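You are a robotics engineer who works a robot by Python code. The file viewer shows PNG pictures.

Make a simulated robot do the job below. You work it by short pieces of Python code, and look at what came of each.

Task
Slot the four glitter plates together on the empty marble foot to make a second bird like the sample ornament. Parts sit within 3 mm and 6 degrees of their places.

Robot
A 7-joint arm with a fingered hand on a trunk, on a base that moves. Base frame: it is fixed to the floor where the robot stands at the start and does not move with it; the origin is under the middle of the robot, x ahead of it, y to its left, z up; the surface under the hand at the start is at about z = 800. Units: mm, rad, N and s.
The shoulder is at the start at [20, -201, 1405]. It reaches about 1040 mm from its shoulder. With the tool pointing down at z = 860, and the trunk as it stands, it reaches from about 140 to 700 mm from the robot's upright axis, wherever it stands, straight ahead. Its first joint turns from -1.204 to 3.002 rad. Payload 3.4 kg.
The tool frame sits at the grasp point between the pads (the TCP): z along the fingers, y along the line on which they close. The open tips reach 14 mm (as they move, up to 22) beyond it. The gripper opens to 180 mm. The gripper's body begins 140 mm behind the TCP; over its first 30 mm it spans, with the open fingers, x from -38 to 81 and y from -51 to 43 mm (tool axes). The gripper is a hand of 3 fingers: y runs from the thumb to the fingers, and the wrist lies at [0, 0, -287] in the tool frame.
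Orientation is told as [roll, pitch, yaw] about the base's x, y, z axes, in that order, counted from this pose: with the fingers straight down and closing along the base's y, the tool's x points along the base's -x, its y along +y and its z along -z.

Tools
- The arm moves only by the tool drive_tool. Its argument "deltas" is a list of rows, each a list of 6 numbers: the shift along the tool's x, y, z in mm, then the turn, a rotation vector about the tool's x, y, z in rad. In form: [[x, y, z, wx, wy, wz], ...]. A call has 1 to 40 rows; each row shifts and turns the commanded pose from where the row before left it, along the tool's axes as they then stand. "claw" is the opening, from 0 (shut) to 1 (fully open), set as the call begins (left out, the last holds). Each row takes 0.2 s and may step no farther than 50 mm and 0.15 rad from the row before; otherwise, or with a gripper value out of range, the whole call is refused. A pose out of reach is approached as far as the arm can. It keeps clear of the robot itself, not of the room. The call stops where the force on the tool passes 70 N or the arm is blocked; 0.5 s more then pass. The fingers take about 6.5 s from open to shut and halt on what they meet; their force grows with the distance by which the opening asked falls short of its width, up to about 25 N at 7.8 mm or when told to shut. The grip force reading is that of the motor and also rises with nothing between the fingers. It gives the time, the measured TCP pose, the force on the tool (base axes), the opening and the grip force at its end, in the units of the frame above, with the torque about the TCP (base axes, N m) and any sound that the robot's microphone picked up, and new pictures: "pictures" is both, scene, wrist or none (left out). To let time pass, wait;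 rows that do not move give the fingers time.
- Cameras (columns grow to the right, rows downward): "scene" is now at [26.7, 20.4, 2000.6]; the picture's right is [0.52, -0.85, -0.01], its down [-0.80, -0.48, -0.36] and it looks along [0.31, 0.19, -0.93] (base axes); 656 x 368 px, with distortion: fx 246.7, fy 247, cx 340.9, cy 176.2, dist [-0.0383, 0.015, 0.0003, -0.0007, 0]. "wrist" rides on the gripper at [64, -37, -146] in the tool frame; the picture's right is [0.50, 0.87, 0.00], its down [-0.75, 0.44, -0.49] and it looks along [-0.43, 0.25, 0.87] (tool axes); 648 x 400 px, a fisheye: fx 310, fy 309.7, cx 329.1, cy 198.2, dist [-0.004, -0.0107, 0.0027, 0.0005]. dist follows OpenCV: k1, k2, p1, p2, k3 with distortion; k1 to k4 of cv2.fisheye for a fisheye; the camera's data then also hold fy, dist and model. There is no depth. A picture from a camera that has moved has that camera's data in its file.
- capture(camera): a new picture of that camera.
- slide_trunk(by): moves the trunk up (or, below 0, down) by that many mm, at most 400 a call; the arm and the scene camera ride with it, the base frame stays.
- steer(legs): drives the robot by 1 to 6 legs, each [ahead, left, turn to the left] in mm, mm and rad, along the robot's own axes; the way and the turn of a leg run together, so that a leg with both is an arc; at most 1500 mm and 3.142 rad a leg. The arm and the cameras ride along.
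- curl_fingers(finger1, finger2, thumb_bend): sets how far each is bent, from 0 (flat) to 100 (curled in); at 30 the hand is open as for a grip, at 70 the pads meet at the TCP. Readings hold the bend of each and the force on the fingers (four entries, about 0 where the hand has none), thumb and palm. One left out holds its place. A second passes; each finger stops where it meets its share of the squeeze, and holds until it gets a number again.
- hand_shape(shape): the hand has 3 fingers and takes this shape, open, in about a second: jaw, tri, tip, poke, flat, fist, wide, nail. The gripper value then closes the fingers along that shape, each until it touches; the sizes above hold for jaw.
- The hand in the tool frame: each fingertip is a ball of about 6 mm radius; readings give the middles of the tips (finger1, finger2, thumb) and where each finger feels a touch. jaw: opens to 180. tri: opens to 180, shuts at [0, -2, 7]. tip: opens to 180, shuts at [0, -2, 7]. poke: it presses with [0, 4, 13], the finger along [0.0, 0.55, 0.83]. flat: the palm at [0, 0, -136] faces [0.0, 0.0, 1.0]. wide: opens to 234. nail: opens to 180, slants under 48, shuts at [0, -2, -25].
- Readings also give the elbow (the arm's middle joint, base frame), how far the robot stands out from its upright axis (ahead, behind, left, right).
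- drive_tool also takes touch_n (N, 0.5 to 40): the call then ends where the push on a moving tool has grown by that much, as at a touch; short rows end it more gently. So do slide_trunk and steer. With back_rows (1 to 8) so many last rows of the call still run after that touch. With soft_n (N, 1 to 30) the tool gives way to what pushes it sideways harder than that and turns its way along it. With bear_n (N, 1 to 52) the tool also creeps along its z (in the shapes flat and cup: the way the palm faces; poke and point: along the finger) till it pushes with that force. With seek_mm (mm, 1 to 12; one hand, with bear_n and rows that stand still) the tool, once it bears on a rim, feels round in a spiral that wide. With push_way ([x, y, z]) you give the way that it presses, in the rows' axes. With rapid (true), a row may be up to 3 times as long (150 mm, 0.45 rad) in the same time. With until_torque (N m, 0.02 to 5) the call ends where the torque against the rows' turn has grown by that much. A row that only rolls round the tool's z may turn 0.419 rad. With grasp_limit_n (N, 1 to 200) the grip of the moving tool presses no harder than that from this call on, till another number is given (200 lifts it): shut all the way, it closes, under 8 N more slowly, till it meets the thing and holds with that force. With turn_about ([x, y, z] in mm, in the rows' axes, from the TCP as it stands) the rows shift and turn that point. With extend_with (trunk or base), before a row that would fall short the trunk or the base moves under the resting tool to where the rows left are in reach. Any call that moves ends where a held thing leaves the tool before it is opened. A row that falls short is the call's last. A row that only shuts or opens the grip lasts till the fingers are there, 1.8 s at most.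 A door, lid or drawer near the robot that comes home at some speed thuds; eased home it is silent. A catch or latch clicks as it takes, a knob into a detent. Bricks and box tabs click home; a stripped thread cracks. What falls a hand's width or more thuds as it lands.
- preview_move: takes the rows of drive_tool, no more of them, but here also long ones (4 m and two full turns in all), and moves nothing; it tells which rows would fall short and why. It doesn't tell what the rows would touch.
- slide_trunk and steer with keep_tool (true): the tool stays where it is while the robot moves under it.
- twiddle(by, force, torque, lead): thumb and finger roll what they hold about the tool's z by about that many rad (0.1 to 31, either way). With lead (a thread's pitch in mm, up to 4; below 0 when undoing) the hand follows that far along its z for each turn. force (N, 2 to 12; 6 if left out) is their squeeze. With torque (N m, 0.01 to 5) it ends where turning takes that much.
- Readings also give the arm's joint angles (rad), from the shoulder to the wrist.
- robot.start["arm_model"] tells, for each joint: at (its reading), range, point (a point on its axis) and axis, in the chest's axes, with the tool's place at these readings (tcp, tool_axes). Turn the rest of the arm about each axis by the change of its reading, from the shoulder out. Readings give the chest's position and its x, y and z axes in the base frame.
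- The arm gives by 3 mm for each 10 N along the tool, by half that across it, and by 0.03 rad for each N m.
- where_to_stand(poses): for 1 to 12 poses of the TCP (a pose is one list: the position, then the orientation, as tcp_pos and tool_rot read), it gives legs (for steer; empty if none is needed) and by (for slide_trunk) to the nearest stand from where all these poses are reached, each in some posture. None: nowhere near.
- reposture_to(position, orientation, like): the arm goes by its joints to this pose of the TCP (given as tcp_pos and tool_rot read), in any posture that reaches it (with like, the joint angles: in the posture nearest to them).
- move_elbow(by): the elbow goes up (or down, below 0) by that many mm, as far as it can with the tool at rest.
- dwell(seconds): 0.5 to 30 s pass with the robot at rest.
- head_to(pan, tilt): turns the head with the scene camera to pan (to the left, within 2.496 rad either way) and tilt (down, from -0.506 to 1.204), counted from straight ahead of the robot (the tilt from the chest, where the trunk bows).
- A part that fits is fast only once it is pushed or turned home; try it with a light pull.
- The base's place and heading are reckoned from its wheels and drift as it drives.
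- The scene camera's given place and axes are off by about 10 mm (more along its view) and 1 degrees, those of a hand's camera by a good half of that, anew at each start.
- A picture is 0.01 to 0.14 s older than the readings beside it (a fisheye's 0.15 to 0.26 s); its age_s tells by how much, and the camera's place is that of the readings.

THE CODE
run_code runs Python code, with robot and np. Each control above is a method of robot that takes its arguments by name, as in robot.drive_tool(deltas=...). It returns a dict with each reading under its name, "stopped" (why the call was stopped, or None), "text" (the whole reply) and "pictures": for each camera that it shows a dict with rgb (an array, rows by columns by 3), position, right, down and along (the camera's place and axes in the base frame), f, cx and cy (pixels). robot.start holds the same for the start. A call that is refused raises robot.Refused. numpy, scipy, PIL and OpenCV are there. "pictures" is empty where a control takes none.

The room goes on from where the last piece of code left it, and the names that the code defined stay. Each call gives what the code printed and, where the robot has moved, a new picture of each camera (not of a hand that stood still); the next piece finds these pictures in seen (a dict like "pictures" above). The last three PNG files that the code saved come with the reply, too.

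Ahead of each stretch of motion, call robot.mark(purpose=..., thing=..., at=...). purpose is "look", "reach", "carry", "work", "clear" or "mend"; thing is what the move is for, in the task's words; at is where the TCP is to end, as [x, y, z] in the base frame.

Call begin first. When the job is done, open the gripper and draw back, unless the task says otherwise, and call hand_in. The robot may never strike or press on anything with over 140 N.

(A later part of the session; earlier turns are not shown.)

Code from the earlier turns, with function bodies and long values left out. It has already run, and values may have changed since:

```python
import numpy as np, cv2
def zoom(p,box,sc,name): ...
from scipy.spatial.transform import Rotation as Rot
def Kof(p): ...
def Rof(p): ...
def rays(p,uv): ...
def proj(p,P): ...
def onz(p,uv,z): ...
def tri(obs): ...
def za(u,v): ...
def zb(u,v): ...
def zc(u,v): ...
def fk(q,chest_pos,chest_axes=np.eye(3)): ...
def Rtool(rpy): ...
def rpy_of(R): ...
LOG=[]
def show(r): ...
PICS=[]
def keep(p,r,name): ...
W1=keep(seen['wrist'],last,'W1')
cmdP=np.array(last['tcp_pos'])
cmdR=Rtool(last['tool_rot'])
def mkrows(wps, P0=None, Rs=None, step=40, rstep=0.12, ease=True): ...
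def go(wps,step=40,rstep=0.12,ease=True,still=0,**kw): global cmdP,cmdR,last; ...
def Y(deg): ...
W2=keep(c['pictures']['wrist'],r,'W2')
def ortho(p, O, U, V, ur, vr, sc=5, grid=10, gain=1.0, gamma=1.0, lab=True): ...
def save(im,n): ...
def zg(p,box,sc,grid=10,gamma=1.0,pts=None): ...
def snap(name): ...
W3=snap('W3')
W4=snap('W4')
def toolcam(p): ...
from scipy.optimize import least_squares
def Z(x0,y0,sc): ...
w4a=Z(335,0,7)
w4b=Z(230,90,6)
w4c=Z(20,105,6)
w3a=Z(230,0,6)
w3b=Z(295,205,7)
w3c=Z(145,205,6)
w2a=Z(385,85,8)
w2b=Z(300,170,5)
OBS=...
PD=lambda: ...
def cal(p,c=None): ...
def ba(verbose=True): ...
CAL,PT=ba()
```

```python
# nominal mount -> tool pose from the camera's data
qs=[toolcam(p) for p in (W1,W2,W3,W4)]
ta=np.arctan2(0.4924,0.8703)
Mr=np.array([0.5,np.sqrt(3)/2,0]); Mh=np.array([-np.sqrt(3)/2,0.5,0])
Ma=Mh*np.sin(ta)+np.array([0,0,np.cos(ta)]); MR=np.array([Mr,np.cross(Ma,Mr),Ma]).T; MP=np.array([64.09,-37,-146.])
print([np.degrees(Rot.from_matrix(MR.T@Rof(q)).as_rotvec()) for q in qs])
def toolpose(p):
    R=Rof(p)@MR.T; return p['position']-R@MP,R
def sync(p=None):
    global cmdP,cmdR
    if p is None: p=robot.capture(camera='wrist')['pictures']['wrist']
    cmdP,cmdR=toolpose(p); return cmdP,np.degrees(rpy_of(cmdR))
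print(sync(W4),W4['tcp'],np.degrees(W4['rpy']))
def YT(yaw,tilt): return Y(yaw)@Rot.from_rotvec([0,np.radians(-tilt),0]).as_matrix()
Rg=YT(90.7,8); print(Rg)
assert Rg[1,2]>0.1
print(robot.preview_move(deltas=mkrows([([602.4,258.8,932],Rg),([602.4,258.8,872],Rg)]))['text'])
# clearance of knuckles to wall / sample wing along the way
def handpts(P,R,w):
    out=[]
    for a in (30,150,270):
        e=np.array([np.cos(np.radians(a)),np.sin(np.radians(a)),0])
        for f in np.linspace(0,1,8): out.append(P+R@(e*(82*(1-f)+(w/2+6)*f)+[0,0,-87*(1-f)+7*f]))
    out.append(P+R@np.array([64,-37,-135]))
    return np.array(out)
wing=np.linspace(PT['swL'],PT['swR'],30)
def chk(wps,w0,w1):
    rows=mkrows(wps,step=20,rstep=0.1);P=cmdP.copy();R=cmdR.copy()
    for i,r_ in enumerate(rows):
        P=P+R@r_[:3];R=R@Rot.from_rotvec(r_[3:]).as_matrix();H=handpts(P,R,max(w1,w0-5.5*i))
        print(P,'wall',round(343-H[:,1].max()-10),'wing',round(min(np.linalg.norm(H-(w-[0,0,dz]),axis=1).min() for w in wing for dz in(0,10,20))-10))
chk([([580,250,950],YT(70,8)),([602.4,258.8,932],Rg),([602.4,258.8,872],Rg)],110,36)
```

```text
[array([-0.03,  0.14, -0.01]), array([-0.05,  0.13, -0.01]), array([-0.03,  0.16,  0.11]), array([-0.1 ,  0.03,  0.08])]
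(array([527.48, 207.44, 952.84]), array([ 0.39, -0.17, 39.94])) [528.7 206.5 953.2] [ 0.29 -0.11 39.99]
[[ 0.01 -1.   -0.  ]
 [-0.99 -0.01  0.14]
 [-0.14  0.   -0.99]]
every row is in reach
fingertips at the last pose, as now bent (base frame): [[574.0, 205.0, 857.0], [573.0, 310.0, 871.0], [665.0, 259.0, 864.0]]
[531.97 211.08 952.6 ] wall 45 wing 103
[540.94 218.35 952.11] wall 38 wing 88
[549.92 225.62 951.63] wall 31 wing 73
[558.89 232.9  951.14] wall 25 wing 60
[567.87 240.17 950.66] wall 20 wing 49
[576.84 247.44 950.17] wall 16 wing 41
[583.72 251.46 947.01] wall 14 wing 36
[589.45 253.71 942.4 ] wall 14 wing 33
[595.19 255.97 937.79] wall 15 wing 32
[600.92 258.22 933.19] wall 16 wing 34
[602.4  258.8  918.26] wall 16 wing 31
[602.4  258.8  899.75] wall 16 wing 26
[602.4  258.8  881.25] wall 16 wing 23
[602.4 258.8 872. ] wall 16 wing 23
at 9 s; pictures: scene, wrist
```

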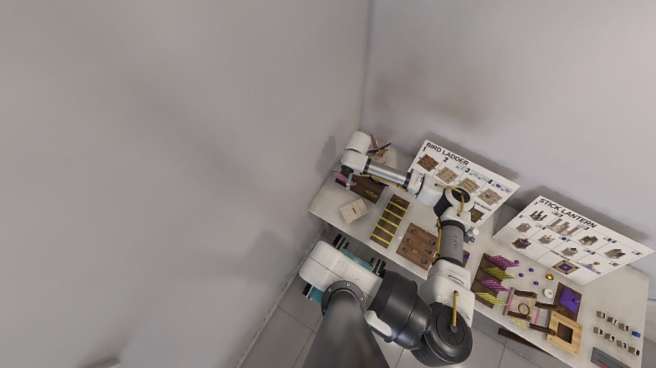

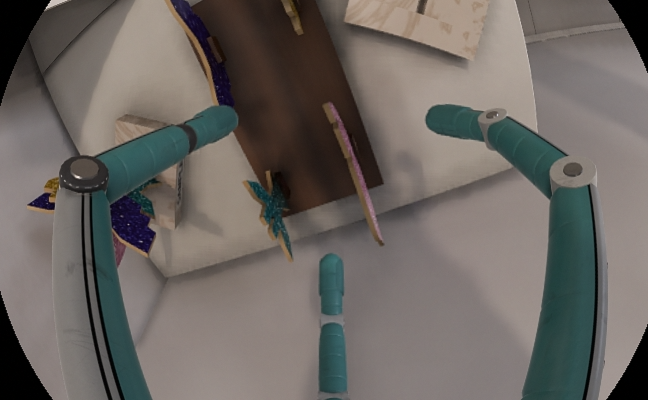

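```python
MP=np.array([64.4,-36.6,-145.7])
sync(W4)
Rg=YT(90.7,9)
robot.mark(purpose='reach',thing='teal glitter plate',at=[602,259,925])
r=go([([578,246,950],YT(70,9)),([602.4,258.7,925],Rg)],step=20,rstep=0.1,claw=0.2)
W5=snap('W5'); print(sync(W5))
save(zg(W5,(0,0,648,400),2,grid=20,pts=proj(cal(W5),list(PT.values()))),'a.png')
```

```text
{'stopped': None, 't': 12.0, 'tcp_pos': [602.6, 256.7, 924.8], 'tool_rot': [-0.006, -0.155, 1.585], 'force': [-0.1, -0.3, 0.6], 'torque': [0.0, 0.0, -0.02], 'grip_width': 34.6, 'finger_force': 0.0, 'finger forces': [0.0, 0.0, 0.0, 0.0, 0.1, 0.0], 'fingertips': [[21.3, 12.2, 7.7], [-20.8, 12.2, 8.0], [-0.1, -23.7, 6.6]], 'joint angles': [1.225, -0.089, -1.703, 1.424, 1.237, -1.272, -1.593], 'chest position': [126.9, -1.1, 1404.5]}
{"joints allow a turn about the tool's z of": [5.061, -1.396]}
(array([601.65, 259.68, 925.28]), array([-0.21, -8.97, 90.73]))
at 12 s; pictures: scene, wrist, a.png
```

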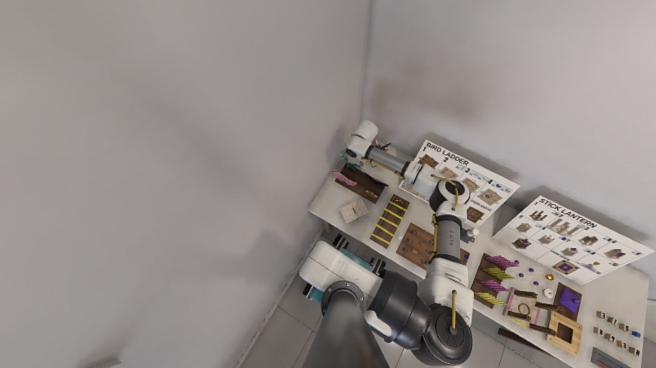

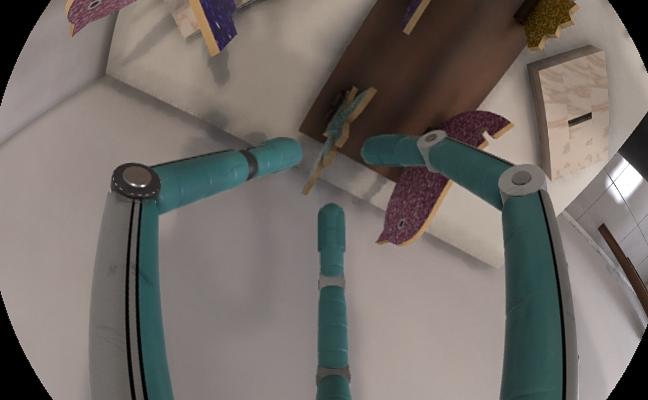

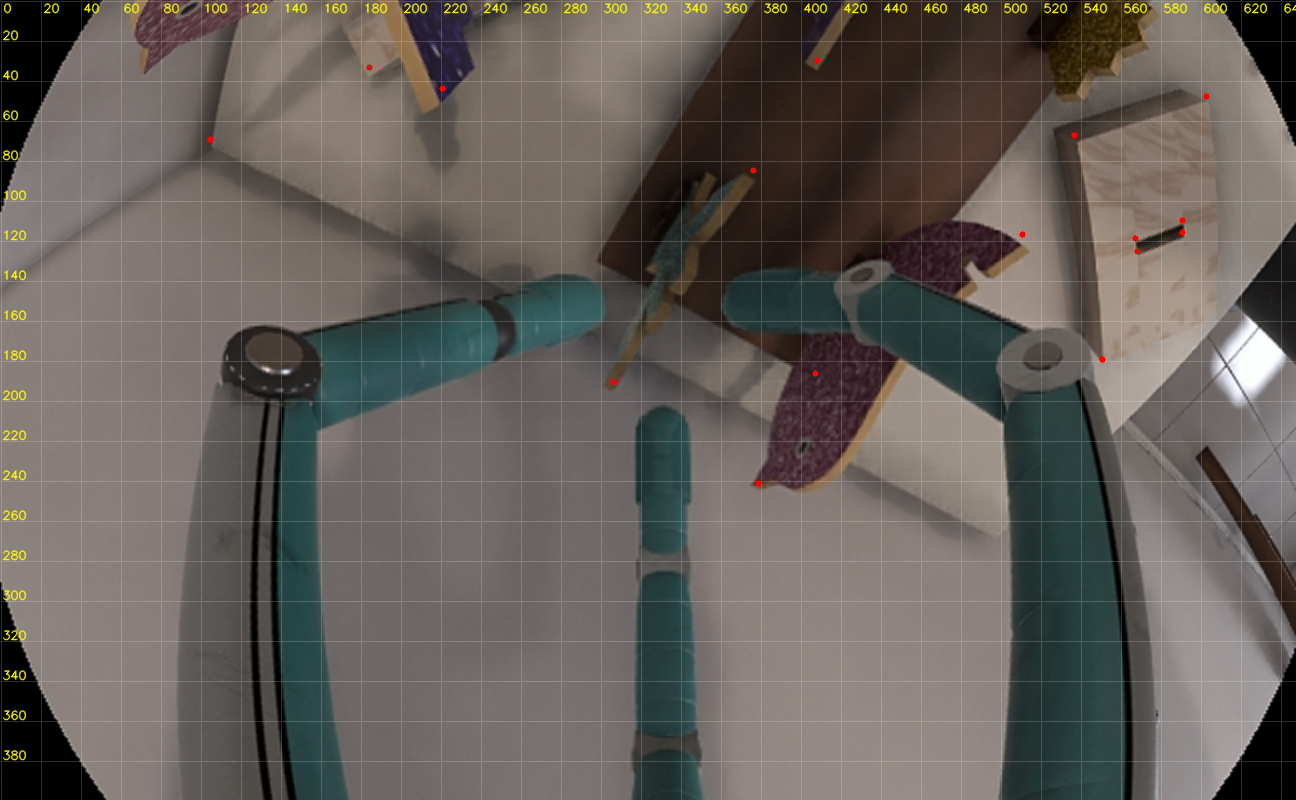

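```python
print(toolpose(seen['wrist'])[0], W5['position'], seen['wrist']['position'])
print(robot.capture(camera='wrist')['text'])
for l,p in zip(LOG,(W2,W3,W4,W5)):
    P,R,_=fk(l['joint angles'],l['chest position'],l['chest axes']); print(P,np.degrees(rpy_of(R)),'|',l['tcp_pos'],np.degrees(l['tool_rot']),'|',toolpose(p)[0],np.degrees(rpy_of(toolpose(p)[1])),l['robot x, y, heading'])
save(zg(W5,(280,10,440,260),5,gamma=0.8),'a.png')
save(zg(W5,(470,35,625,190),7,gamma=0.9),'b.png')
save(zg(W5,(60,0,250,90),6,gamma=0.9),'c.png')
```

```text
[601.65 259.68 925.28] [ 638.8  173.8 1059.3] [ 638.8  173.8 1059.3]
taken
[ 447.6   -14.45 1012.57] [-0.27 -0.09 -0.04] | [448.5, -21.3, 1011.8] [-0.06  0.06  0.  ] | [ 448.09  -20.97 1011.37] [0.06 0.06 0.07] [120.2, -1.5, -0.003]
[436.52 155.8  948.52] [-0.36  0.04  0.07] | [437.6, 150.6, 948.0] [-0.23  0.06  0.  ] | [438.19 151.38 948.03] [-0.04  0.13 -0.01] [120.2, -1.5, -0.003]
[527.34 211.98 953.48] [-0.01 -0.07 40.04] | [528.7, 206.5, 953.2] [ 0.29 -0.11 39.99] | [527.97 207.33 953.14] [ 0.39 -0.17 39.94] [120.2, -1.4, -0.003]
[602.01 263.29 925.51] [-0.33 -8.63 90.74] | [602.6, 256.7, 924.8] [-0.34 -8.88 90.81] | [601.65 259.68 925.28] [-0.21 -8.97 90.73] [120.2, -1.4, -0.003]
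at 12 s; pictures: a.png, b.png, c.png
```

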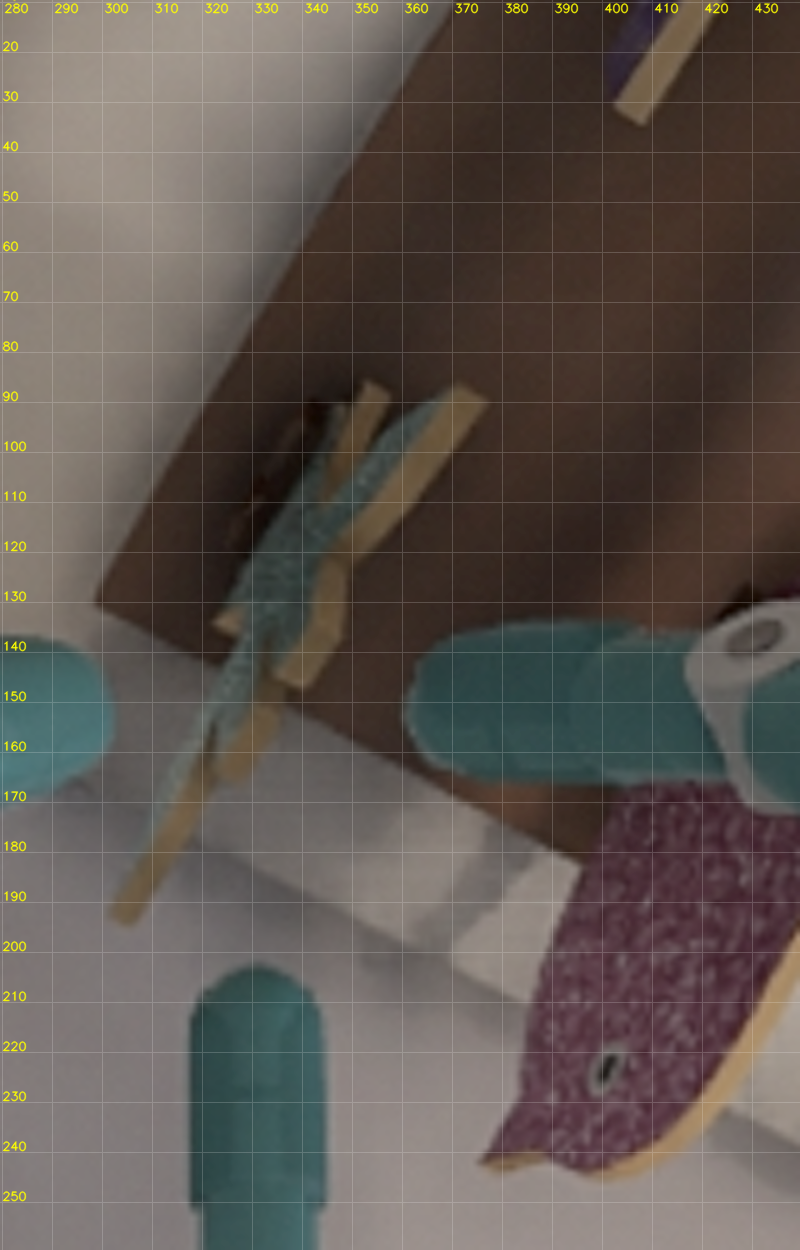

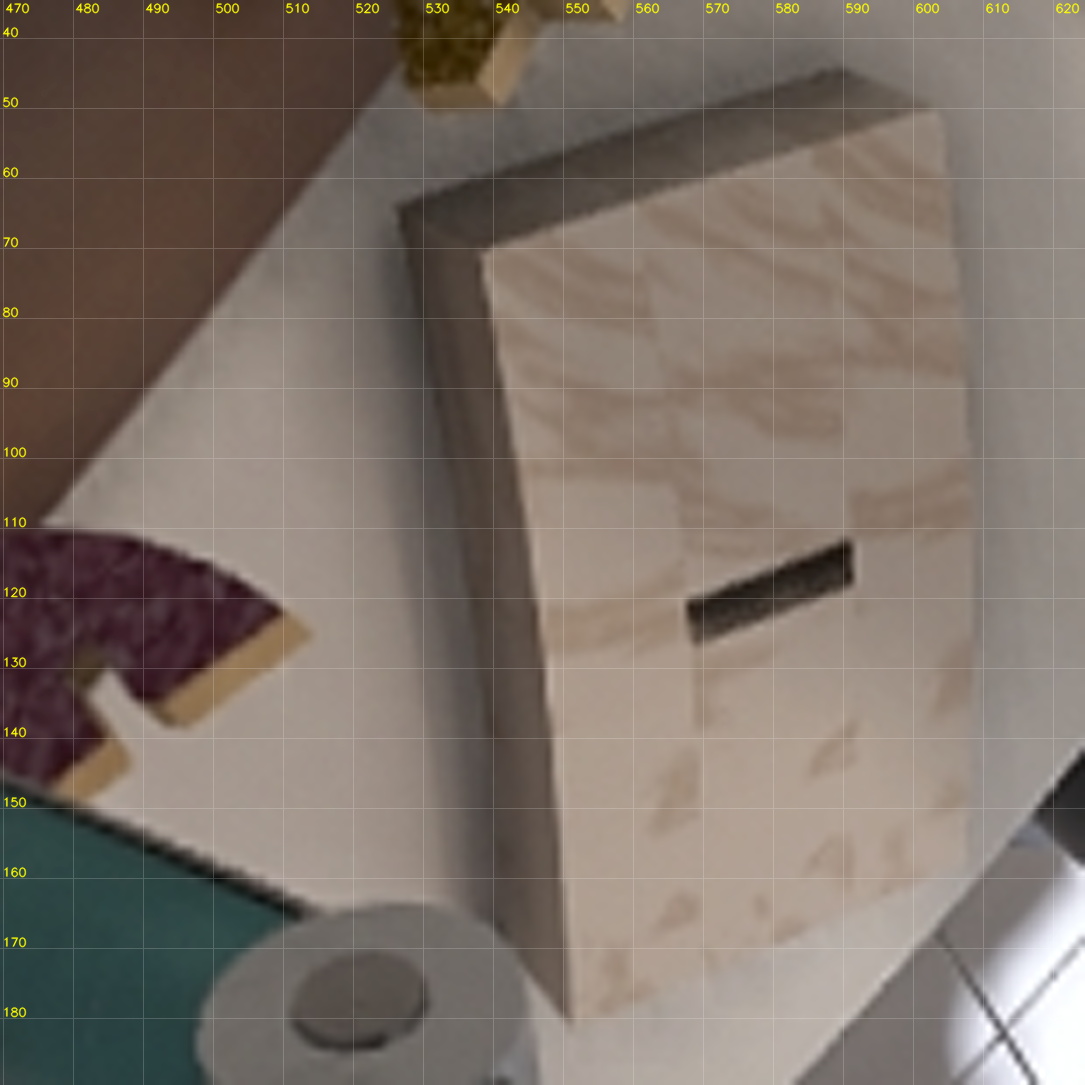

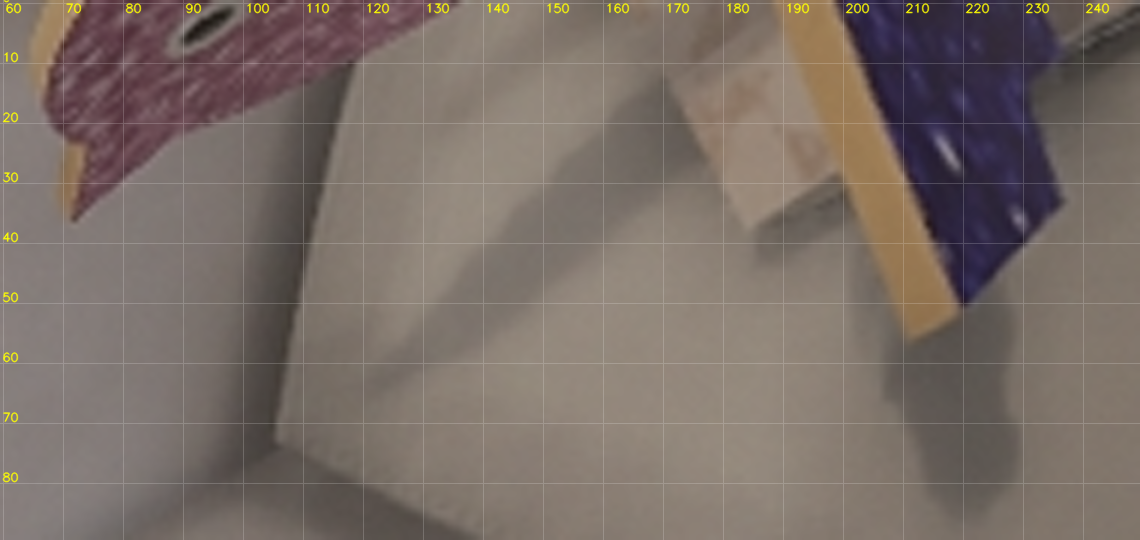

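```python
w5a=Z(280,10,5);w5b=Z(470,35,7);w5c=Z(60,0,6)
add={'leafRf':w5a(488,401),'leafLf':w5a(131,928),'wLf':w5a(642,127),'beakf':w5a(497,1173),
'fA':w5b(481,253),'fB':w5b(572,1030),'fD':w5b(942,107),'s1':w5b(685,602),'s2':w5b(690,647),'s3':w5b(854,583),'s4':w5b(852,537),'tailb':w5b(287,609),
'swL':w5c(963,308),'sfC':w5c(749,232),'tabc':w5c(275,442)}
for k,v in add.items(): OBS[k]['W5']=v
OBS['leafRb']={'W4':w4b(73,550),'W5':w5a(457,383)}
OBS['leafLb']={'W4':w4b(358,1033),'W5':w5a(106,914)}
OBS['tailf']={'W4':w4b(587,77),'W5':w5b(315,635),'W3':w3b(134,292)}
OBS['fD0']={'W2':w2a(73,377),'W5':w5b(842,66)}
OBS['sfC'].pop('W2')
def frompose(p,P,R):
    q=dict(p); q['position']=P+R@MP; q['right'],q['down'],q['along']=(R@MR).T; return q
def ba2(src,sp=0.4,sr=0.0015,verbose=False):
    D=PD(); names=list(OBS); ks=sorted(set(k for n in names for k in OBS[n]))
    base={k:(toolpose(D[k]) if src=='cam' else (D[k]['tcp'],Rtool(D[k]['rpy']))) for k in ks}
    X0=np.array([tri([(cal(D[k]),uv) for k,uv in OBS[n].items()])[0] for n in names]); m=6+6*len(ks)
    idx={k:[i for i,n in enumerate(names) if k in OBS[n]] for k in ks}; UV={k:np.array([OBS[names[i]][k] for i in idx[k]]) for k in ks}
    def cams(x): return {k:cal(frompose(D[k],base[k][0]+x[6+6*j:9+6*j],Rot.from_rotvec(x[9+6*j:12+6*j]).as_matrix()@base[k][1]),x[:6]) for j,k in enumerate(ks)}
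    def res(x):
        C=cams(x); X=x[m:].reshape(-1,3)
        out=[x[:3]/4,x[3:6]/0.008,(x[6:m].reshape(-1,6)/np.r_[[sp]*3,[sr]*3]).ravel()]
        for k in ks: out.append(((proj(C[k],X[idx[k]])-UV[k])/0.3).ravel())
        return np.concatenate(out)
    o=least_squares(res,np.r_[CAL,np.zeros(m-6),X0.ravel()],loss='soft_l1',f_scale=2,x_scale='jac')
    cov=np.linalg.inv(o.jac.T@o.jac); print(src,'cost',round(o.cost,1),'cal',o.x[:3],np.degrees(o.x[3:6]),'sd',np.sqrt(np.diag(cov))[:3],np.degrees(np.sqrt(np.diag(cov))[3:6]))
    for j,k in enumerate(ks): print(' ',k,o.x[6+6*j:9+6*j],np.degrees(o.x[9+6*j:12+6*j]))
    C=cams(o.x); PT={n:o.x[m+3*i:m+3+3*i] for i,n in enumerate(names)}
    if verbose:
        for n in names: print(n,PT[n],{k:tuple(np.round(proj(C[k],PT[n])[0]-uv,1).tolist()) for k,uv in OBS[n].items()})
    return o.x[:6],PT,C
a1=ba2('cam',verbose=True);a2=ba2('tcp',verbose=True)
```

```text
cam cost 46.0 cal [-2.21  3.19  0.54] [-0.49 -0.02  0.44] sd [0.91 1.93 3.36] [0.11 0.12 0.18]
  W2 [0.02 0.18 0.16] [0.1  0.01 0.02]
  W3 [ 0.04 -0.53  0.18] [-0.05  0.    0.04]
  W4 [-0.16  0.36  0.  ] [ 0.06 -0.03  0.06]
  W5 [ 0.1  -0.07 -0.36] [-0.03 -0.03 -0.2 ]
fA [488.11 133.39 830.  ] {'W4': (0.6, -0.2), 'W3': (-0.2, 0.2), 'W2': (0.1, 0.1), 'W5': (-0.2, -0.2)}
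fB [385.7  198.19 829.28] {'W4': (-0.3, -0.3), 'W3': (0.1, -0.1), 'W2': (0.6, 0.1), 'W5': (-0.1, -0.0)}
fD [444.88  65.48 830.12] {'W3': (-0.1, -0.1), 'W2': (0.1, 0.0), 'W5': (-0.1, 0.0)}
s1 [426.48 143.31 829.22] {'W4': (0.2, 0.3), 'W3': (-0.2, -0.1), 'W2': (-0.4, 0.1), 'W5': (-0.0, 0.2)}
s2 [420.64 146.81 829.59] {'W4': (-0.3, 0.0), 'W3': (-0.0, 0.1), 'W2': (0.2, -0.3), 'W5': (0.1, 0.1)}
s3 [404.19 120.7  829.59] {'W3': (-0.2, 0.2), 'W2': (0.1, -0.3), 'W5': (-0.1, 0.2)}
s4 [410.04 116.92 829.54] {'W3': (-0.0, -0.2), 'W2': (-0.5, 0.2), 'W5': (-0.1, 0.4)}
rc2 [501.9  299.56 814.84] {'W4': (0.0, 0.0), 'W3': (-0.1, 0.2), 'W2': (0.0, -0.3)}
leafRf [600.52 216.19 890.64] {'W4': (-0.1, -0.3), 'W3': (-0.3, -0.1), 'W2': (0.4, 0.1), 'W5': (-0.2, 0.2)}
leafLf [599.81 304.4  890.31] {'W4': (0.0, 0.4), 'W3': (0.1, -0.2), 'W2': (0.1, 0.3), 'W5': (0.1, -0.3)}
tailb [524.71 181.89 898.25] {'W4': (0.1, 0.3), 'W3': (0.0, -0.1), 'W5': (0.1, -0.2)}
beakf [518.6  329.27 873.99] {'W4': (0.1, -0.0), 'W3': (0.3, -0.0), 'W2': (-0.3, 0.3), 'W5': (0.1, -0.1)}
wRf [602.66  43.49 874.14] {'W3': (-0.0, 0.0), 'W2': (0.0, -0.1)}
wLf [600.87 180.16 874.32] {'W3': (0.2, 0.0), 'W2': (0.3, 0.0), 'W5': (0.0, -0.2)}
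sfA [738.75 120.03 826.24] {'W3': (0.2, 0.0), 'W4': (-0.1, -0.1)}
sfA0 [732.76 119.24 810.71] {'W3': (0.5, -0.3), 'W4': (-0.4, -0.2), 'W2': (0.1, 0.2)}
sfB [670.28 168.08 831.12] {'W3': (-0.0, 0.1), 'W2': (0.0, -0.1)}
sfB0 [672.24 168.95 806.92] {'W3': (-0.0, 0.1), 'W2': (0.0, -0.1)}
sfC [741.92 263.3  832.42] {'W3': (0.1, 0.0), 'W4': (0.2, 0.3), 'W5': (0.0, -0.3)}
swL [671.9  217.12 952.16] {'W3': (0.2, 0.5), 'W4': (-0.2, -1.0), 'W2': (-0.5, -0.1), 'W5': (-0.0, 0.3)}
swR [779.71 134.9  952.2 ] {'W3': (-0.3, -0.1), 'W4': (0.0, 0.2), 'W2': (0.1, -0.1)}
tabc [832.07 338.9  812.88] {'W3': (-0.9, -0.1), 'W4': (0.5, 0.2), 'W5': (-0.1, -0.0)}
leafRb [604.6  216.19 890.63] {'W4': (-0.0, -0.0), 'W5': (-0.0, 0.0)}
leafLb [603.82 304.57 890.23] {'W4': (-0.0, -0.1), 'W5': (-0.0, 0.1)}
tailf [520.74 181.78 898.46] {'W4': (-0.0, 0.3), 'W5': (0.2, -0.3), 'W3': (0.2, -0.1)}
fD0 [444.61  65.49 807.58] {'W2': (-0.2, 0.0), 'W5': (-0.0, 0.1)}
tcp cost 49.0 cal [-3.56  1.86  4.71] [-0.5   0.05  0.41] sd [0.96 2.11 3.84] [0.11 0.13 0.19]
  W2 [-0.13  0.03  0.14] [ 0.06 -0.    0.09]
  W3 [ 0.59 -0.16  0.21] [-0.02  0.01  0.03]
  W4 [-0.69 -0.06 -0.08] [ 0.04 -0.04  0.02]
  W5 [ 0.18  0.19 -0.28] [-0.03 -0.   -0.27]
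fA [489.74 132.34 825.44] {'W4': (0.6, -0.2), 'W3': (-0.2, 0.2), 'W2': (0.1, 0.0), 'W5': (-0.2, -0.2)}
fB [387.1  197.11 824.51] {'W4': (-0.4, -0.3), 'W3': (0.1, -0.0), 'W2': (0.6, 0.1), 'W5': (-0.1, -0.0)}
fD [446.53  64.29 825.63] {'W3': (-0.1, -0.0), 'W2': (0.1, 0.0), 'W5': (-0.1, 0.0)}
s1 [428.01 142.21 824.58] {'W4': (0.2, 0.3), 'W3': (-0.2, -0.1), 'W2': (-0.5, 0.0), 'W5': (-0.0, 0.2)}
s2 [422.15 145.7  824.93] {'W4': (-0.3, 0.0), 'W3': (-0.0, 0.1), 'W2': (0.2, -0.3), 'W5': (0.1, 0.1)}
s3 [405.71 119.54 824.96] {'W3': (-0.2, 0.2), 'W2': (0.1, -0.3), 'W5': (-0.1, 0.2)}
s4 [411.57 115.76 824.92] {'W3': (-0.0, -0.2), 'W2': (-0.6, 0.2), 'W5': (-0.1, 0.4)}
rc2 [503.35 298.74 809.98] {'W4': (0.0, 0.0), 'W3': (-0.0, 0.2), 'W2': (0.0, -0.3)}
leafRf [602.13 215.47 886.15] {'W4': (-0.0, -0.3), 'W3': (-0.3, -0.0), 'W2': (0.4, 0.1), 'W5': (-0.2, 0.2)}
leafLf [601.32 303.79 885.64] {'W4': (0.1, 0.4), 'W3': (0.0, -0.2), 'W2': (0.1, 0.3), 'W5': (0.1, -0.3)}
tailb [526.3  181.07 893.75] {'W4': (0.1, 0.2), 'W3': (0.0, -0.0), 'W5': (0.1, -0.2)}
beakf [520.   328.58 869.19] {'W4': (0.1, -0.1), 'W3': (0.2, 0.0), 'W2': (-0.3, 0.3), 'W5': (0.0, -0.1)}
wRf [604.48  42.52 869.91] {'W3': (-0.0, 0.0), 'W2': (0.0, -0.1)}
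wLf [602.53 179.37 869.84] {'W3': (0.2, 0.0), 'W2': (0.3, 0.0), 'W5': (0.0, -0.2)}
sfA [740.58 119.31 821.98] {'W3': (0.2, 0.0), 'W4': (-0.1, -0.1)}
sfA0 [734.78 118.47 806.22] {'W3': (0.5, -0.3), 'W4': (-0.4, -0.2), 'W2': (0.1, 0.3)}
sfB [672.11 167.29 826.61] {'W3': (-0.0, 0.0), 'W2': (0.0, -0.1)}
sfB0 [674.07 168.11 802.39] {'W3': (-0.0, 0.1), 'W2': (0.0, -0.1)}
sfC [743.72 262.75 827.78] {'W3': (0.1, 0.0), 'W4': (0.1, 0.3), 'W5': (0.1, -0.3)}
swL [673.52 216.59 947.78] {'W3': (0.2, 0.4), 'W4': (-0.2, -1.0), 'W2': (-0.4, -0.1), 'W5': (-0.0, 0.3)}
swR [781.77 134.47 947.88] {'W3': (-0.2, -0.2), 'W4': (-0.0, 0.2), 'W2': (0.1, -0.1)}
tabc [834.04 338.61 808.05] {'W3': (-0.9, -0.2), 'W4': (0.5, 0.3), 'W5': (-0.1, -0.0)}
leafRb [606.23 215.46 886.22] {'W4': (-0.0, -0.1), 'W5': (-0.0, 0.1)}
leafLb [605.33 303.93 885.61] {'W4': (-0.0, -0.1), 'W5': (-0.0, 0.1)}
tailf [522.33 180.95 893.95] {'W4': (0.0, 0.2), 'W5': (0.2, -0.3), 'W3': (0.2, -0.0)}
fD0 [446.28  64.29 803.06] {'W2': (-0.2, 0.0), 'W5': (-0.0, 0.1)}
at 12 s; pictures: none, as the robot has not moved
```

```python
from scipy.ndimage import map_coordinates, gaussian_filter1d
def samp(p,uv):
    uv=np.asarray(uv); im=p['rgb'].astype(float)
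    return np.stack([map_coordinates(im[...,c],[uv[...,1],uv[...,0]],order=1,mode='nearest') for c in range(3)],-1)
def edge(p,uv,nrm,rng=3.0,sig=0.5):
    ts=np.arange(-rng-1.5,rng+1.5,0.1); S=samp(p,np.array(uv)+ts[:,None]*np.array(nrm))
    g=np.linalg.norm(gaussian_filter1d(S,sig/0.1,axis=0,order=1),axis=1)*10; g[np.abs(ts)>rng]=0
    i=np.argmax(g); return np.array(uv)+ts[i]*np.array(nrm),g[i]
CAL=a1[0]
TE=[]
for p in (W3,W4,W5):
    q=cal(frompose(p,np.zeros(3),np.eye(3)))
    for j,T in enumerate(p['tips']):
        c=proj(q,T)[0]; rad=310*6/np.linalg.norm(T-q['position'])
        a0={0:180,1:270,2:0}[j]+({'W3':25,'W4':10,'W5':0}[p['name']])*{0:1,1:0,2:-1}[j]
        for a in np.radians(a0+np.array([-30,-15,0,15,30])):
            n=np.array([np.cos(a),np.sin(a)]); e,g=edge(p,c+rad*n,n,5); TE.append((p,T,e))
        print(p['name'],j,c,round(rad,1),[round(np.linalg.norm(t[2]-c),1) for t in TE[-5:]])
def tipres(c,r_):
    q=cal(frompose(W3,np.zeros(3),np.eye(3)),c)
    d=rays(q,[t[2] for t in TE]); v=np.array([t[1] for t in TE])-q['position']
    return np.linalg.norm(np.cross(d,v),axis=1)-r_
o=least_squares(lambda x:tipres(np.r_[x[:3],CAL[3:]],x[3]),[0,0,0,6.]); print(o.x,o.fun.reshape(-1,5), MR@o.x[:3], MR@a1[0][:3], MR@a2[0][:3])
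```

```text
W3 0 [486.15  90.76] 10.5 [np.float64(5.6), np.float64(5.6), np.float64(5.7), np.float64(5.6), np.float64(5.6)]
W3 1 [332.33 291.81] 8.2 [np.float64(13.2), np.float64(12.3), np.float64(7.9), np.float64(6.3), np.float64(5.5)]
W3 2 [175.84  92.7 ] 10.7 [np.float64(5.8), np.float64(5.8), np.float64(9.4), np.float64(6.4), np.float64(7.0)]
W4 0 [431.24 116.98] 11.0 [np.float64(6.4), np.float64(6.1), np.float64(6.1), np.float64(6.1), np.float64(6.1)]
W4 1 [331.37 254.83] 9.1 [np.float64(4.2), np.float64(11.8), np.float64(9.8), np.float64(6.6), np.float64(4.2)]
W4 2 [232.26 119.11] 11.1 [np.float64(6.4), np.float64(6.2), np.float64(6.2), np.float64(6.2), np.float64(6.2)]
W5 0 [371.73 148.52] 11.1 [np.float64(12.6), np.float64(12.2), np.float64(10.6), np.float64(9.7), np.float64(10.7)]
W5 1 [332.48 206.76] 10.2 [np.float64(5.3), np.float64(5.3), np.float64(5.3), np.float64(5.3), np.float64(5.3)]
W5 2 [293.3  150.78] 11.2 [np.float64(9.0), np.float64(8.5), np.float64(9.0), np.float64(9.4), np.float64(10.5)]
[-0.55  2.61 -8.26  4.62] [[-0.94 -0.22  0.6   1.47  2.31]
 [ 2.71  2.34 -0.36 -0.74 -0.54]
 [ 1.52  0.87  1.39 -0.51 -1.3 ]
 [-2.93 -2.11 -1.24 -0.34  0.54]
 [-3.16  2.15  1.3  -0.23 -1.15]
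 [ 0.67  0.04 -0.56 -1.22 -1.94]
 [-0.87 -0.78 -0.93 -0.49  0.86]
 [-1.49 -1.05 -0.65 -0.3  -0.01]
 [ 2.05  1.48  1.37  1.14  1.24]] [ 1.28 -1.38 -8.47] [-3.74 -0.39 -1.1 ] [-5.18 -1.11  3.18]
at 12 s; pictures: none, as the robot has not moved
```

```python
TE=[];tiles=[]
cen={'W3':[(496,92),(331,302),(165,93)],'W4':[(438,119),(331,263),(226,120)],'W5':[(373,151),(331.3,214),(290,152)]}
for p in (W3,W4,W5):
    row=[]
    for j,T in enumerate(p['tips']):
        c=np.array(cen[p['name']][j],float); rad=12 if j!=1 else 11
        a0={0:180,1:270,2:0}[j]+({'W3':25,'W4':10,'W5':0}[p['name']])*{0:1,1:0,2:-1}[j]
        for a in np.radians(a0+np.array([-40,-20,0,20,40])):
            n=np.array([np.cos(a),np.sin(a)]); e,g=edge(p,c+rad*n,n,3.5); TE.append((p,T,e))
        x,y=c.astype(int); row.append(zg(p,(x-25,y-25,x+25,y+25),7,pts=[t[2] for t in TE[-5:]]))
    tiles.append(np.hstack(row))
save(np.vstack(tiles),'a.png')
o=least_squares(lambda x:tipres(np.r_[x[:3],CAL[3:]],x[3]),[0,0,0,6.]); print(o.x,'\n',o.fun.reshape(-1,5), MR@o.x[:3], MR@a1[0][:3], MR@a2[0][:3])
```

```text
[-1.8  -0.02 11.06  6.51] 
 [[ 0.22  0.01 -0.33 -0.4  -0.04]
 [ 0.35  0.09 -0.04  1.65 -0.68]
 [ 1.02  0.65  0.34 -0.06 -0.23]
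 [ 0.31 -0.11 -0.35 -0.64 -0.25]
 [-0.16 -0.11  0.11 -0.18 -0.36]
 [ 0.44  0.18  0.13 -0.02  0.14]
 [ 0.24  0.15  0.32  0.14  0.86]
 [-0.09 -0.49 -0.54 -0.82 -0.87]
 [ 0.47 -0.07 -0.27 -0.23 -0.47]] [-5.6   1.15  9.63] [-3.74 -0.39 -1.1 ] [-5.18 -1.11  3.18]
at 12 s; pictures: a.png
```

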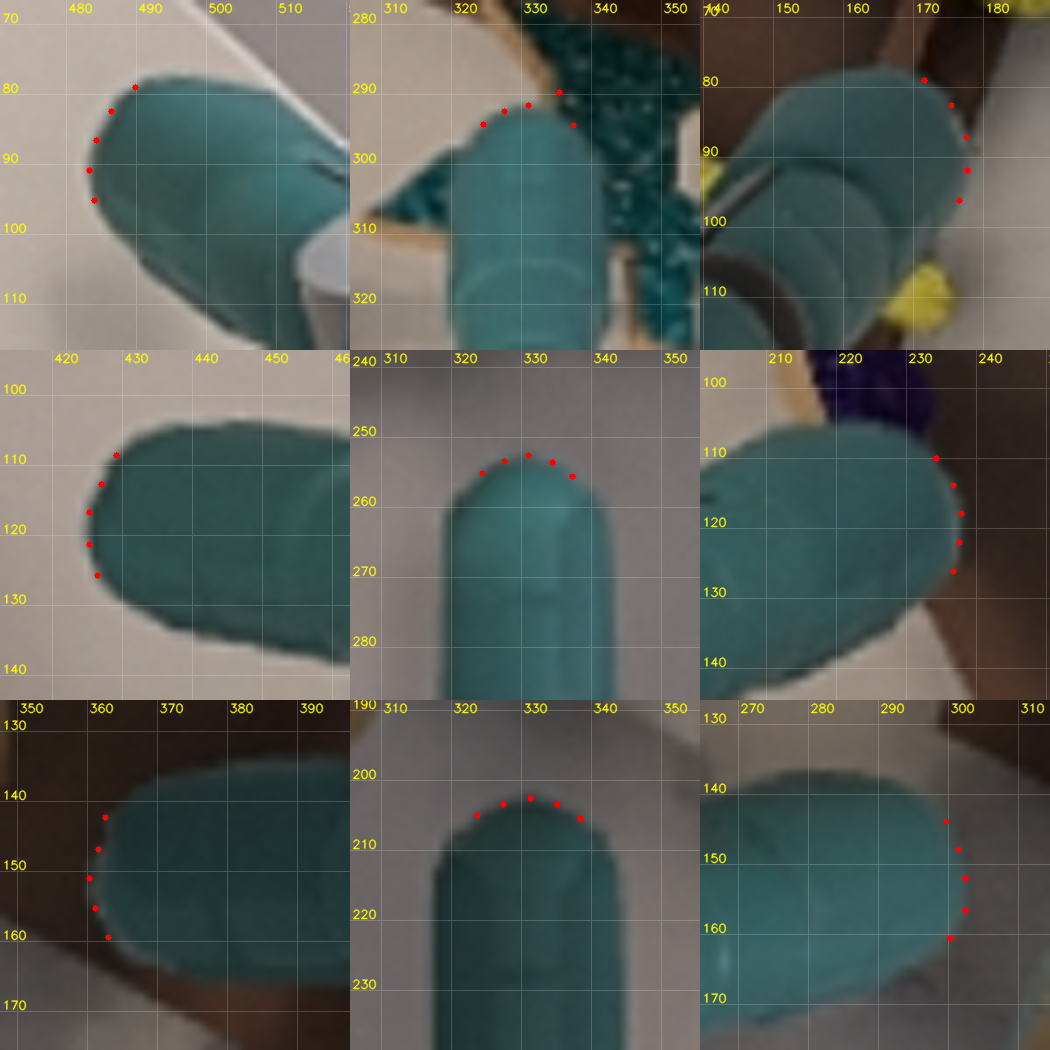

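```python
MP=np.array([64.3,-36.8,-145.8])
def bestpose(p):
    P,R=toolpose(p); R2=Rtool(p['rpy'])
    return (P+p['tcp'])/2, R@Rot.from_rotvec(Rot.from_matrix(R.T@R2).as_rotvec()/2).as_matrix()
def ba3(sp=0.5,sr=0.0015,verbose=False):
    D=PD(); names=list(OBS); ks=sorted(set(k for n in names for k in OBS[n]))
    base={k:bestpose(D[k]) for k in ks}
    X0=np.array([tri([(cal(D[k]),uv) for k,uv in OBS[n].items()])[0] for n in names]); m=6+6*len(ks)
    idx={k:[i for i,n in enumerate(names) if k in OBS[n]] for k in ks}; UV={k:np.array([OBS[names[i]][k] for i in idx[k]]) for k in ks}
    def cams(x): return {k:cal(frompose(D[k],base[k][0]+x[6+6*j:9+6*j],Rot.from_rotvec(x[9+6*j:12+6*j]).as_matrix()@base[k][1]),x[:6]) for j,k in enumerate(ks)}
    def res(x):
        C=cams(x); X=x[m:].reshape(-1,3)
        out=[(MR@x[:3]-[-5,0.6,7.5])/[0.8,0.8,1.0],x[3:6]/0.008,(x[6:m].reshape(-1,6)/np.r_[[sp]*3,[sr]*3]).ravel()]
        for k in ks: out.append(((proj(C[k],X[idx[k]])-UV[k])/0.3).ravel())
        return np.concatenate(out)
    o=least_squares(res,np.r_[CAL,np.zeros(m-6),X0.ravel()],loss='soft_l1',f_scale=2,x_scale='jac')
    print('cost',round(o.cost,1),'cal',MR@o.x[:3],np.degrees(o.x[3:6]))
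    for j,k in enumerate(ks): print(' ',k,o.x[6+6*j:9+6*j],np.degrees(o.x[9+6*j:12+6*j]))
    C=cams(o.x); PT={n:o.x[m+3*i:m+3+3*i] for i,n in enumerate(names)}
    if verbose:
        for n in names: print(n,PT[n],{k:tuple(np.round(proj(C[k],PT[n])[0]-uv,1).tolist()) for k,uv in OBS[n].items()})
    return o.x[:6],PT,C
CAL,PT,C=ba3(verbose=True)
def unit(v): v=np.array(v,float); return v/np.linalg.norm(v)
EZ=np.array([0,0,1.])
u=PT['leafLf']-PT['leafRf'];u[2]=0;u=unit(u);print(np.degrees(np.arctan2(u[1],u[0])))
Of=(PT['leafLf']+PT['leafRf'])/2;Of[2]=0;Ob=(PT['leafLb']+PT['leafRb'])/2;Ob[2]=0;print(Of,Ob)
ims=[ortho(C[k],Of,u,EZ,(-50,50),(795,900),6,gamma=0.7) for k in('W2','W3','W4')]+[ortho(C['W5'],Ob,u,EZ,(-50,50),(795,900),6,gamma=0.7)]
save(np.vstack([np.hstack(ims[:2]),np.hstack(ims[2:])]),'a.png')
```

```text
cost 45.1 cal [-4.79  0.43  7.51] [-0.46  0.08  0.32]
  W2 [0.03 0.28 0.18] [ 0.08 -0.    0.06]
  W3 [ 0.08 -0.53  0.28] [-0.04  0.01  0.04]
  W4 [-0.37  0.19 -0.1 ] [ 0.05 -0.04  0.04]
  W5 [ 0.25  0.01 -0.38] [-0.03 -0.01 -0.23]
fA [488.58 133.84 821.93] {'W4': (0.6, -0.2), 'W3': (-0.2, 0.2), 'W2': (0.1, 0.1), 'W5': (-0.2, -0.2)}
fB [386.16 198.26 821.03] {'W4': (-0.3, -0.3), 'W3': (0.1, -0.1), 'W2': (0.5, 0.1), 'W5': (-0.1, 0.0)}
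fD [445.62  65.92 822.11] {'W3': (-0.1, -0.1), 'W2': (0.1, 0.0), 'W5': (-0.1, 0.0)}
s1 [427.03 143.58 821.08] {'W4': (0.2, 0.3), 'W3': (-0.2, -0.1), 'W2': (-0.5, 0.1), 'W5': (-0.0, 0.2)}
s2 [421.19 147.06 821.44] {'W4': (-0.3, 0.0), 'W3': (-0.0, 0.1), 'W2': (0.2, -0.3), 'W5': (0.1, 0.1)}
s3 [404.84 120.95 821.46] {'W3': (-0.2, 0.2), 'W2': (0.1, -0.3), 'W5': (-0.1, 0.2)}
s4 [410.69 117.19 821.41] {'W3': (-0.0, -0.2), 'W2': (-0.6, 0.2), 'W5': (-0.1, 0.4)}
rc2 [501.87 299.73 806.6 ] {'W4': (0.0, 0.0), 'W3': (-0.1, 0.2), 'W2': (0.0, -0.3)}
leafRf [600.49 216.85 882.45] {'W4': (-0.0, -0.3), 'W3': (-0.3, -0.0), 'W2': (0.4, 0.1), 'W5': (-0.2, 0.2)}
leafLf [599.55 304.88 881.98] {'W4': (0.0, 0.4), 'W3': (0.1, -0.2), 'W2': (0.1, 0.2), 'W5': (0.1, -0.3)}
tailb [524.97 182.43 890.07] {'W4': (0.1, 0.2), 'W3': (0.0, -0.0), 'W5': (0.1, -0.2)}
beakf [518.46 329.47 865.62] {'W4': (0.1, -0.0), 'W3': (0.2, -0.0), 'W2': (-0.3, 0.3), 'W5': (0.0, -0.1)}
wRf [603.24  44.45 866.06] {'W3': (-0.0, 0.0), 'W2': (0.0, -0.1)}
wLf [600.94 180.87 866.19] {'W3': (0.2, 0.0), 'W2': (0.3, 0.0), 'W5': (0.0, -0.2)}
sfA [738.89 121.22 818.1 ] {'W3': (0.2, 0.0), 'W4': (-0.1, -0.1)}
sfA0 [732.95 120.39 802.55] {'W3': (0.5, -0.3), 'W4': (-0.4, -0.2), 'W2': (0.1, 0.2)}
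sfB [670.4  168.99 822.92] {'W3': (-0.0, 0.1), 'W2': (0.0, -0.1)}
sfB0 [672.34 169.83 798.76] {'W3': (-0.0, 0.1), 'W2': (0.0, -0.1)}
sfC [741.68 264.29 824.05] {'W3': (0.1, 0.0), 'W4': (0.2, 0.3), 'W5': (0.0, -0.3)}
swL [671.67 218.06 943.85] {'W3': (0.2, 0.5), 'W4': (-0.2, -1.0), 'W2': (-0.4, -0.1), 'W5': (-0.0, 0.3)}
swR [779.89 136.37 943.78] {'W3': (-0.3, -0.1), 'W4': (0.0, 0.2), 'W2': (0.1, -0.1)}
tabc [831.88 340.28 804.14] {'W3': (-0.8, -0.1), 'W4': (0.5, 0.3), 'W5': (-0.1, -0.0)}
leafRb [604.57 216.85 882.49] {'W4': (-0.0, -0.1), 'W5': (-0.0, 0.1)}
leafLb [603.55 305.05 881.91] {'W4': (-0.0, -0.1), 'W5': (-0.0, 0.1)}
tailf [521.01 182.32 890.28] {'W4': (0.0, 0.3), 'W5': (0.2, -0.3), 'W3': (0.2, -0.0)}
fD0 [445.32  65.91 799.56] {'W2': (-0.2, 0.0), 'W5': (-0.0, 0.1)}
90.61445458103012
[600.02 260.86   0.  ] [604.06 260.95   0.  ]
at 12 s; pictures: a.png
```

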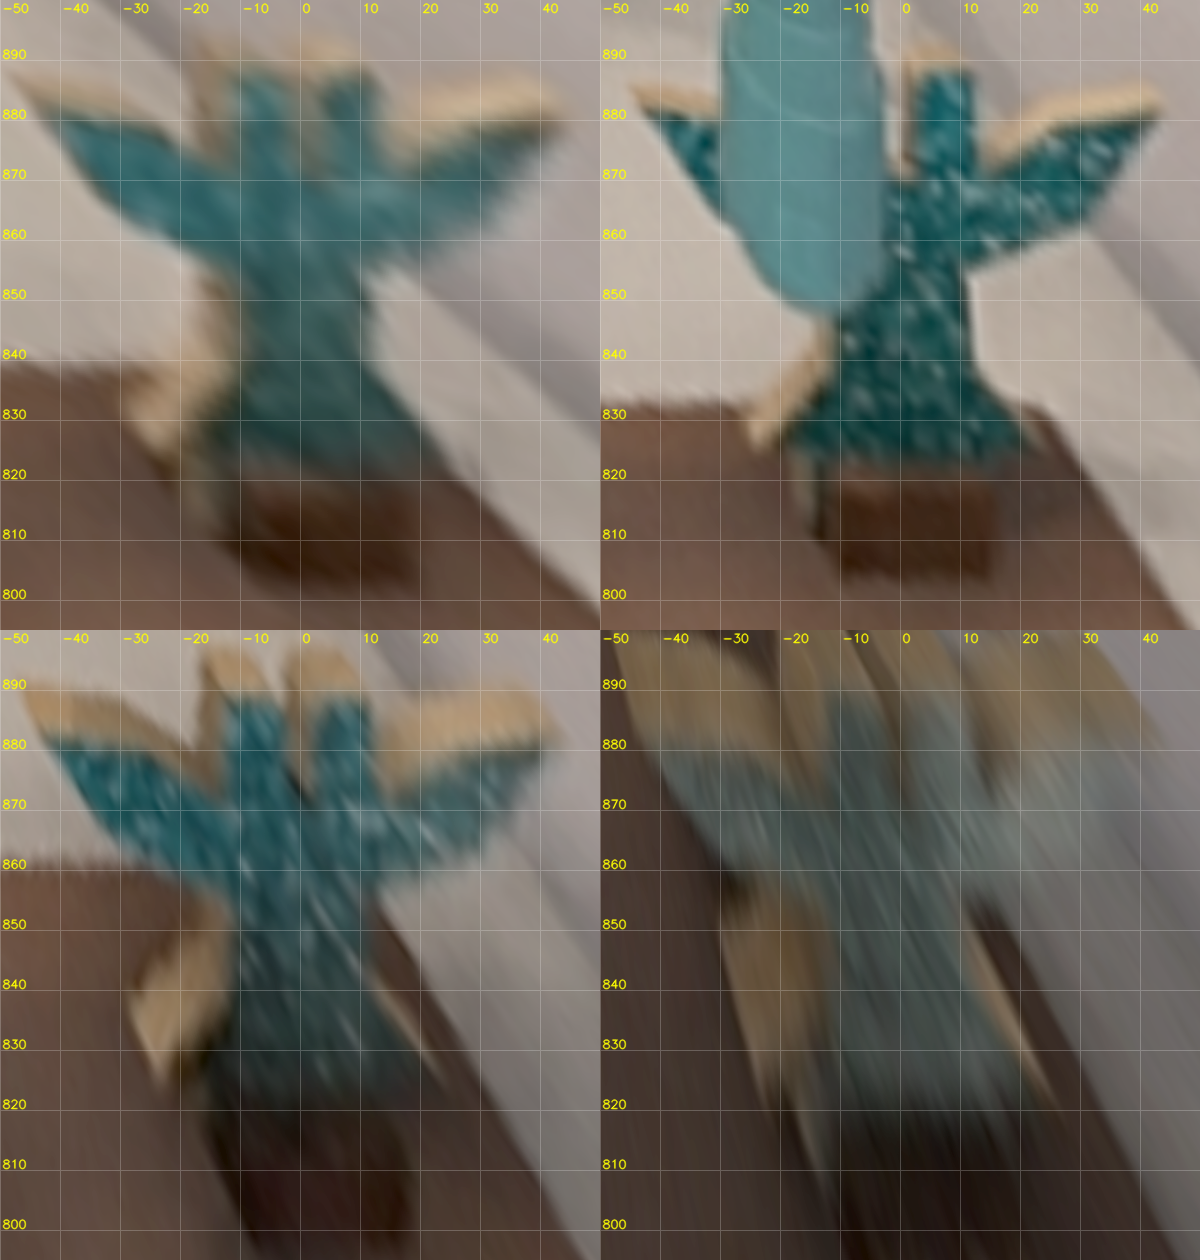

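```python
def cam(p): return cal(frompose(p,*bestpose(p)))
def sync(p):
    global cmdP,cmdR
    cmdP,cmdR=bestpose(p); return cmdP,np.degrees(rpy_of(cmdR))
print(sync(W5))
Rg=YT(90.7,5)
robot.mark(purpose='reach',thing='teal glitter plate',at=[599.4,260.2,869])
r=go([([599.4,260.2,895],Rg),([599.4,260.2,869],Rg)],step=12,rstep=0.04)
W6=snap('W6'); print(sync(W6),toolpose(W6)[0])
save(zg(W6,(230,60,430,280),5,pts=proj(cam(W6),list(PT.values()))),'a.png')
```

```text
(array([602.03, 258.15, 924.98]), array([-0.28, -8.92, 90.77]))
{'stopped': None, 't': 13.7, 'tcp_pos': [599.8, 260.8, 868.8], 'tool_rot': [0.002, -0.086, 1.588], 'force': [-0.3, 0.3, 0.2], 'torque': [0.01, -0.05, 0.01], 'grip_width': 34.6, 'finger_force': 0.1, 'finger forces': [0.0, 0.0, 0.0, 0.0, 0.1, 0.0], 'fingertips': [[21.3, 12.2, 7.7], [-20.8, 12.2, 8.0], [-0.1, -23.7, 6.6]], 'joint angles': [1.157, -0.18, -1.766, 1.25, 1.218, -1.257, -1.648], 'chest position': [126.8, -0.9, 1404.5]}
{"joints allow a turn about the tool's z of": [5.061, -1.396]}
(array([599.18, 260.91, 868.66]), array([ 0.2 , -4.92, 90.95])) [598.57 261.02 868.52]
at 14 s; pictures: scene, wrist, a.png
```

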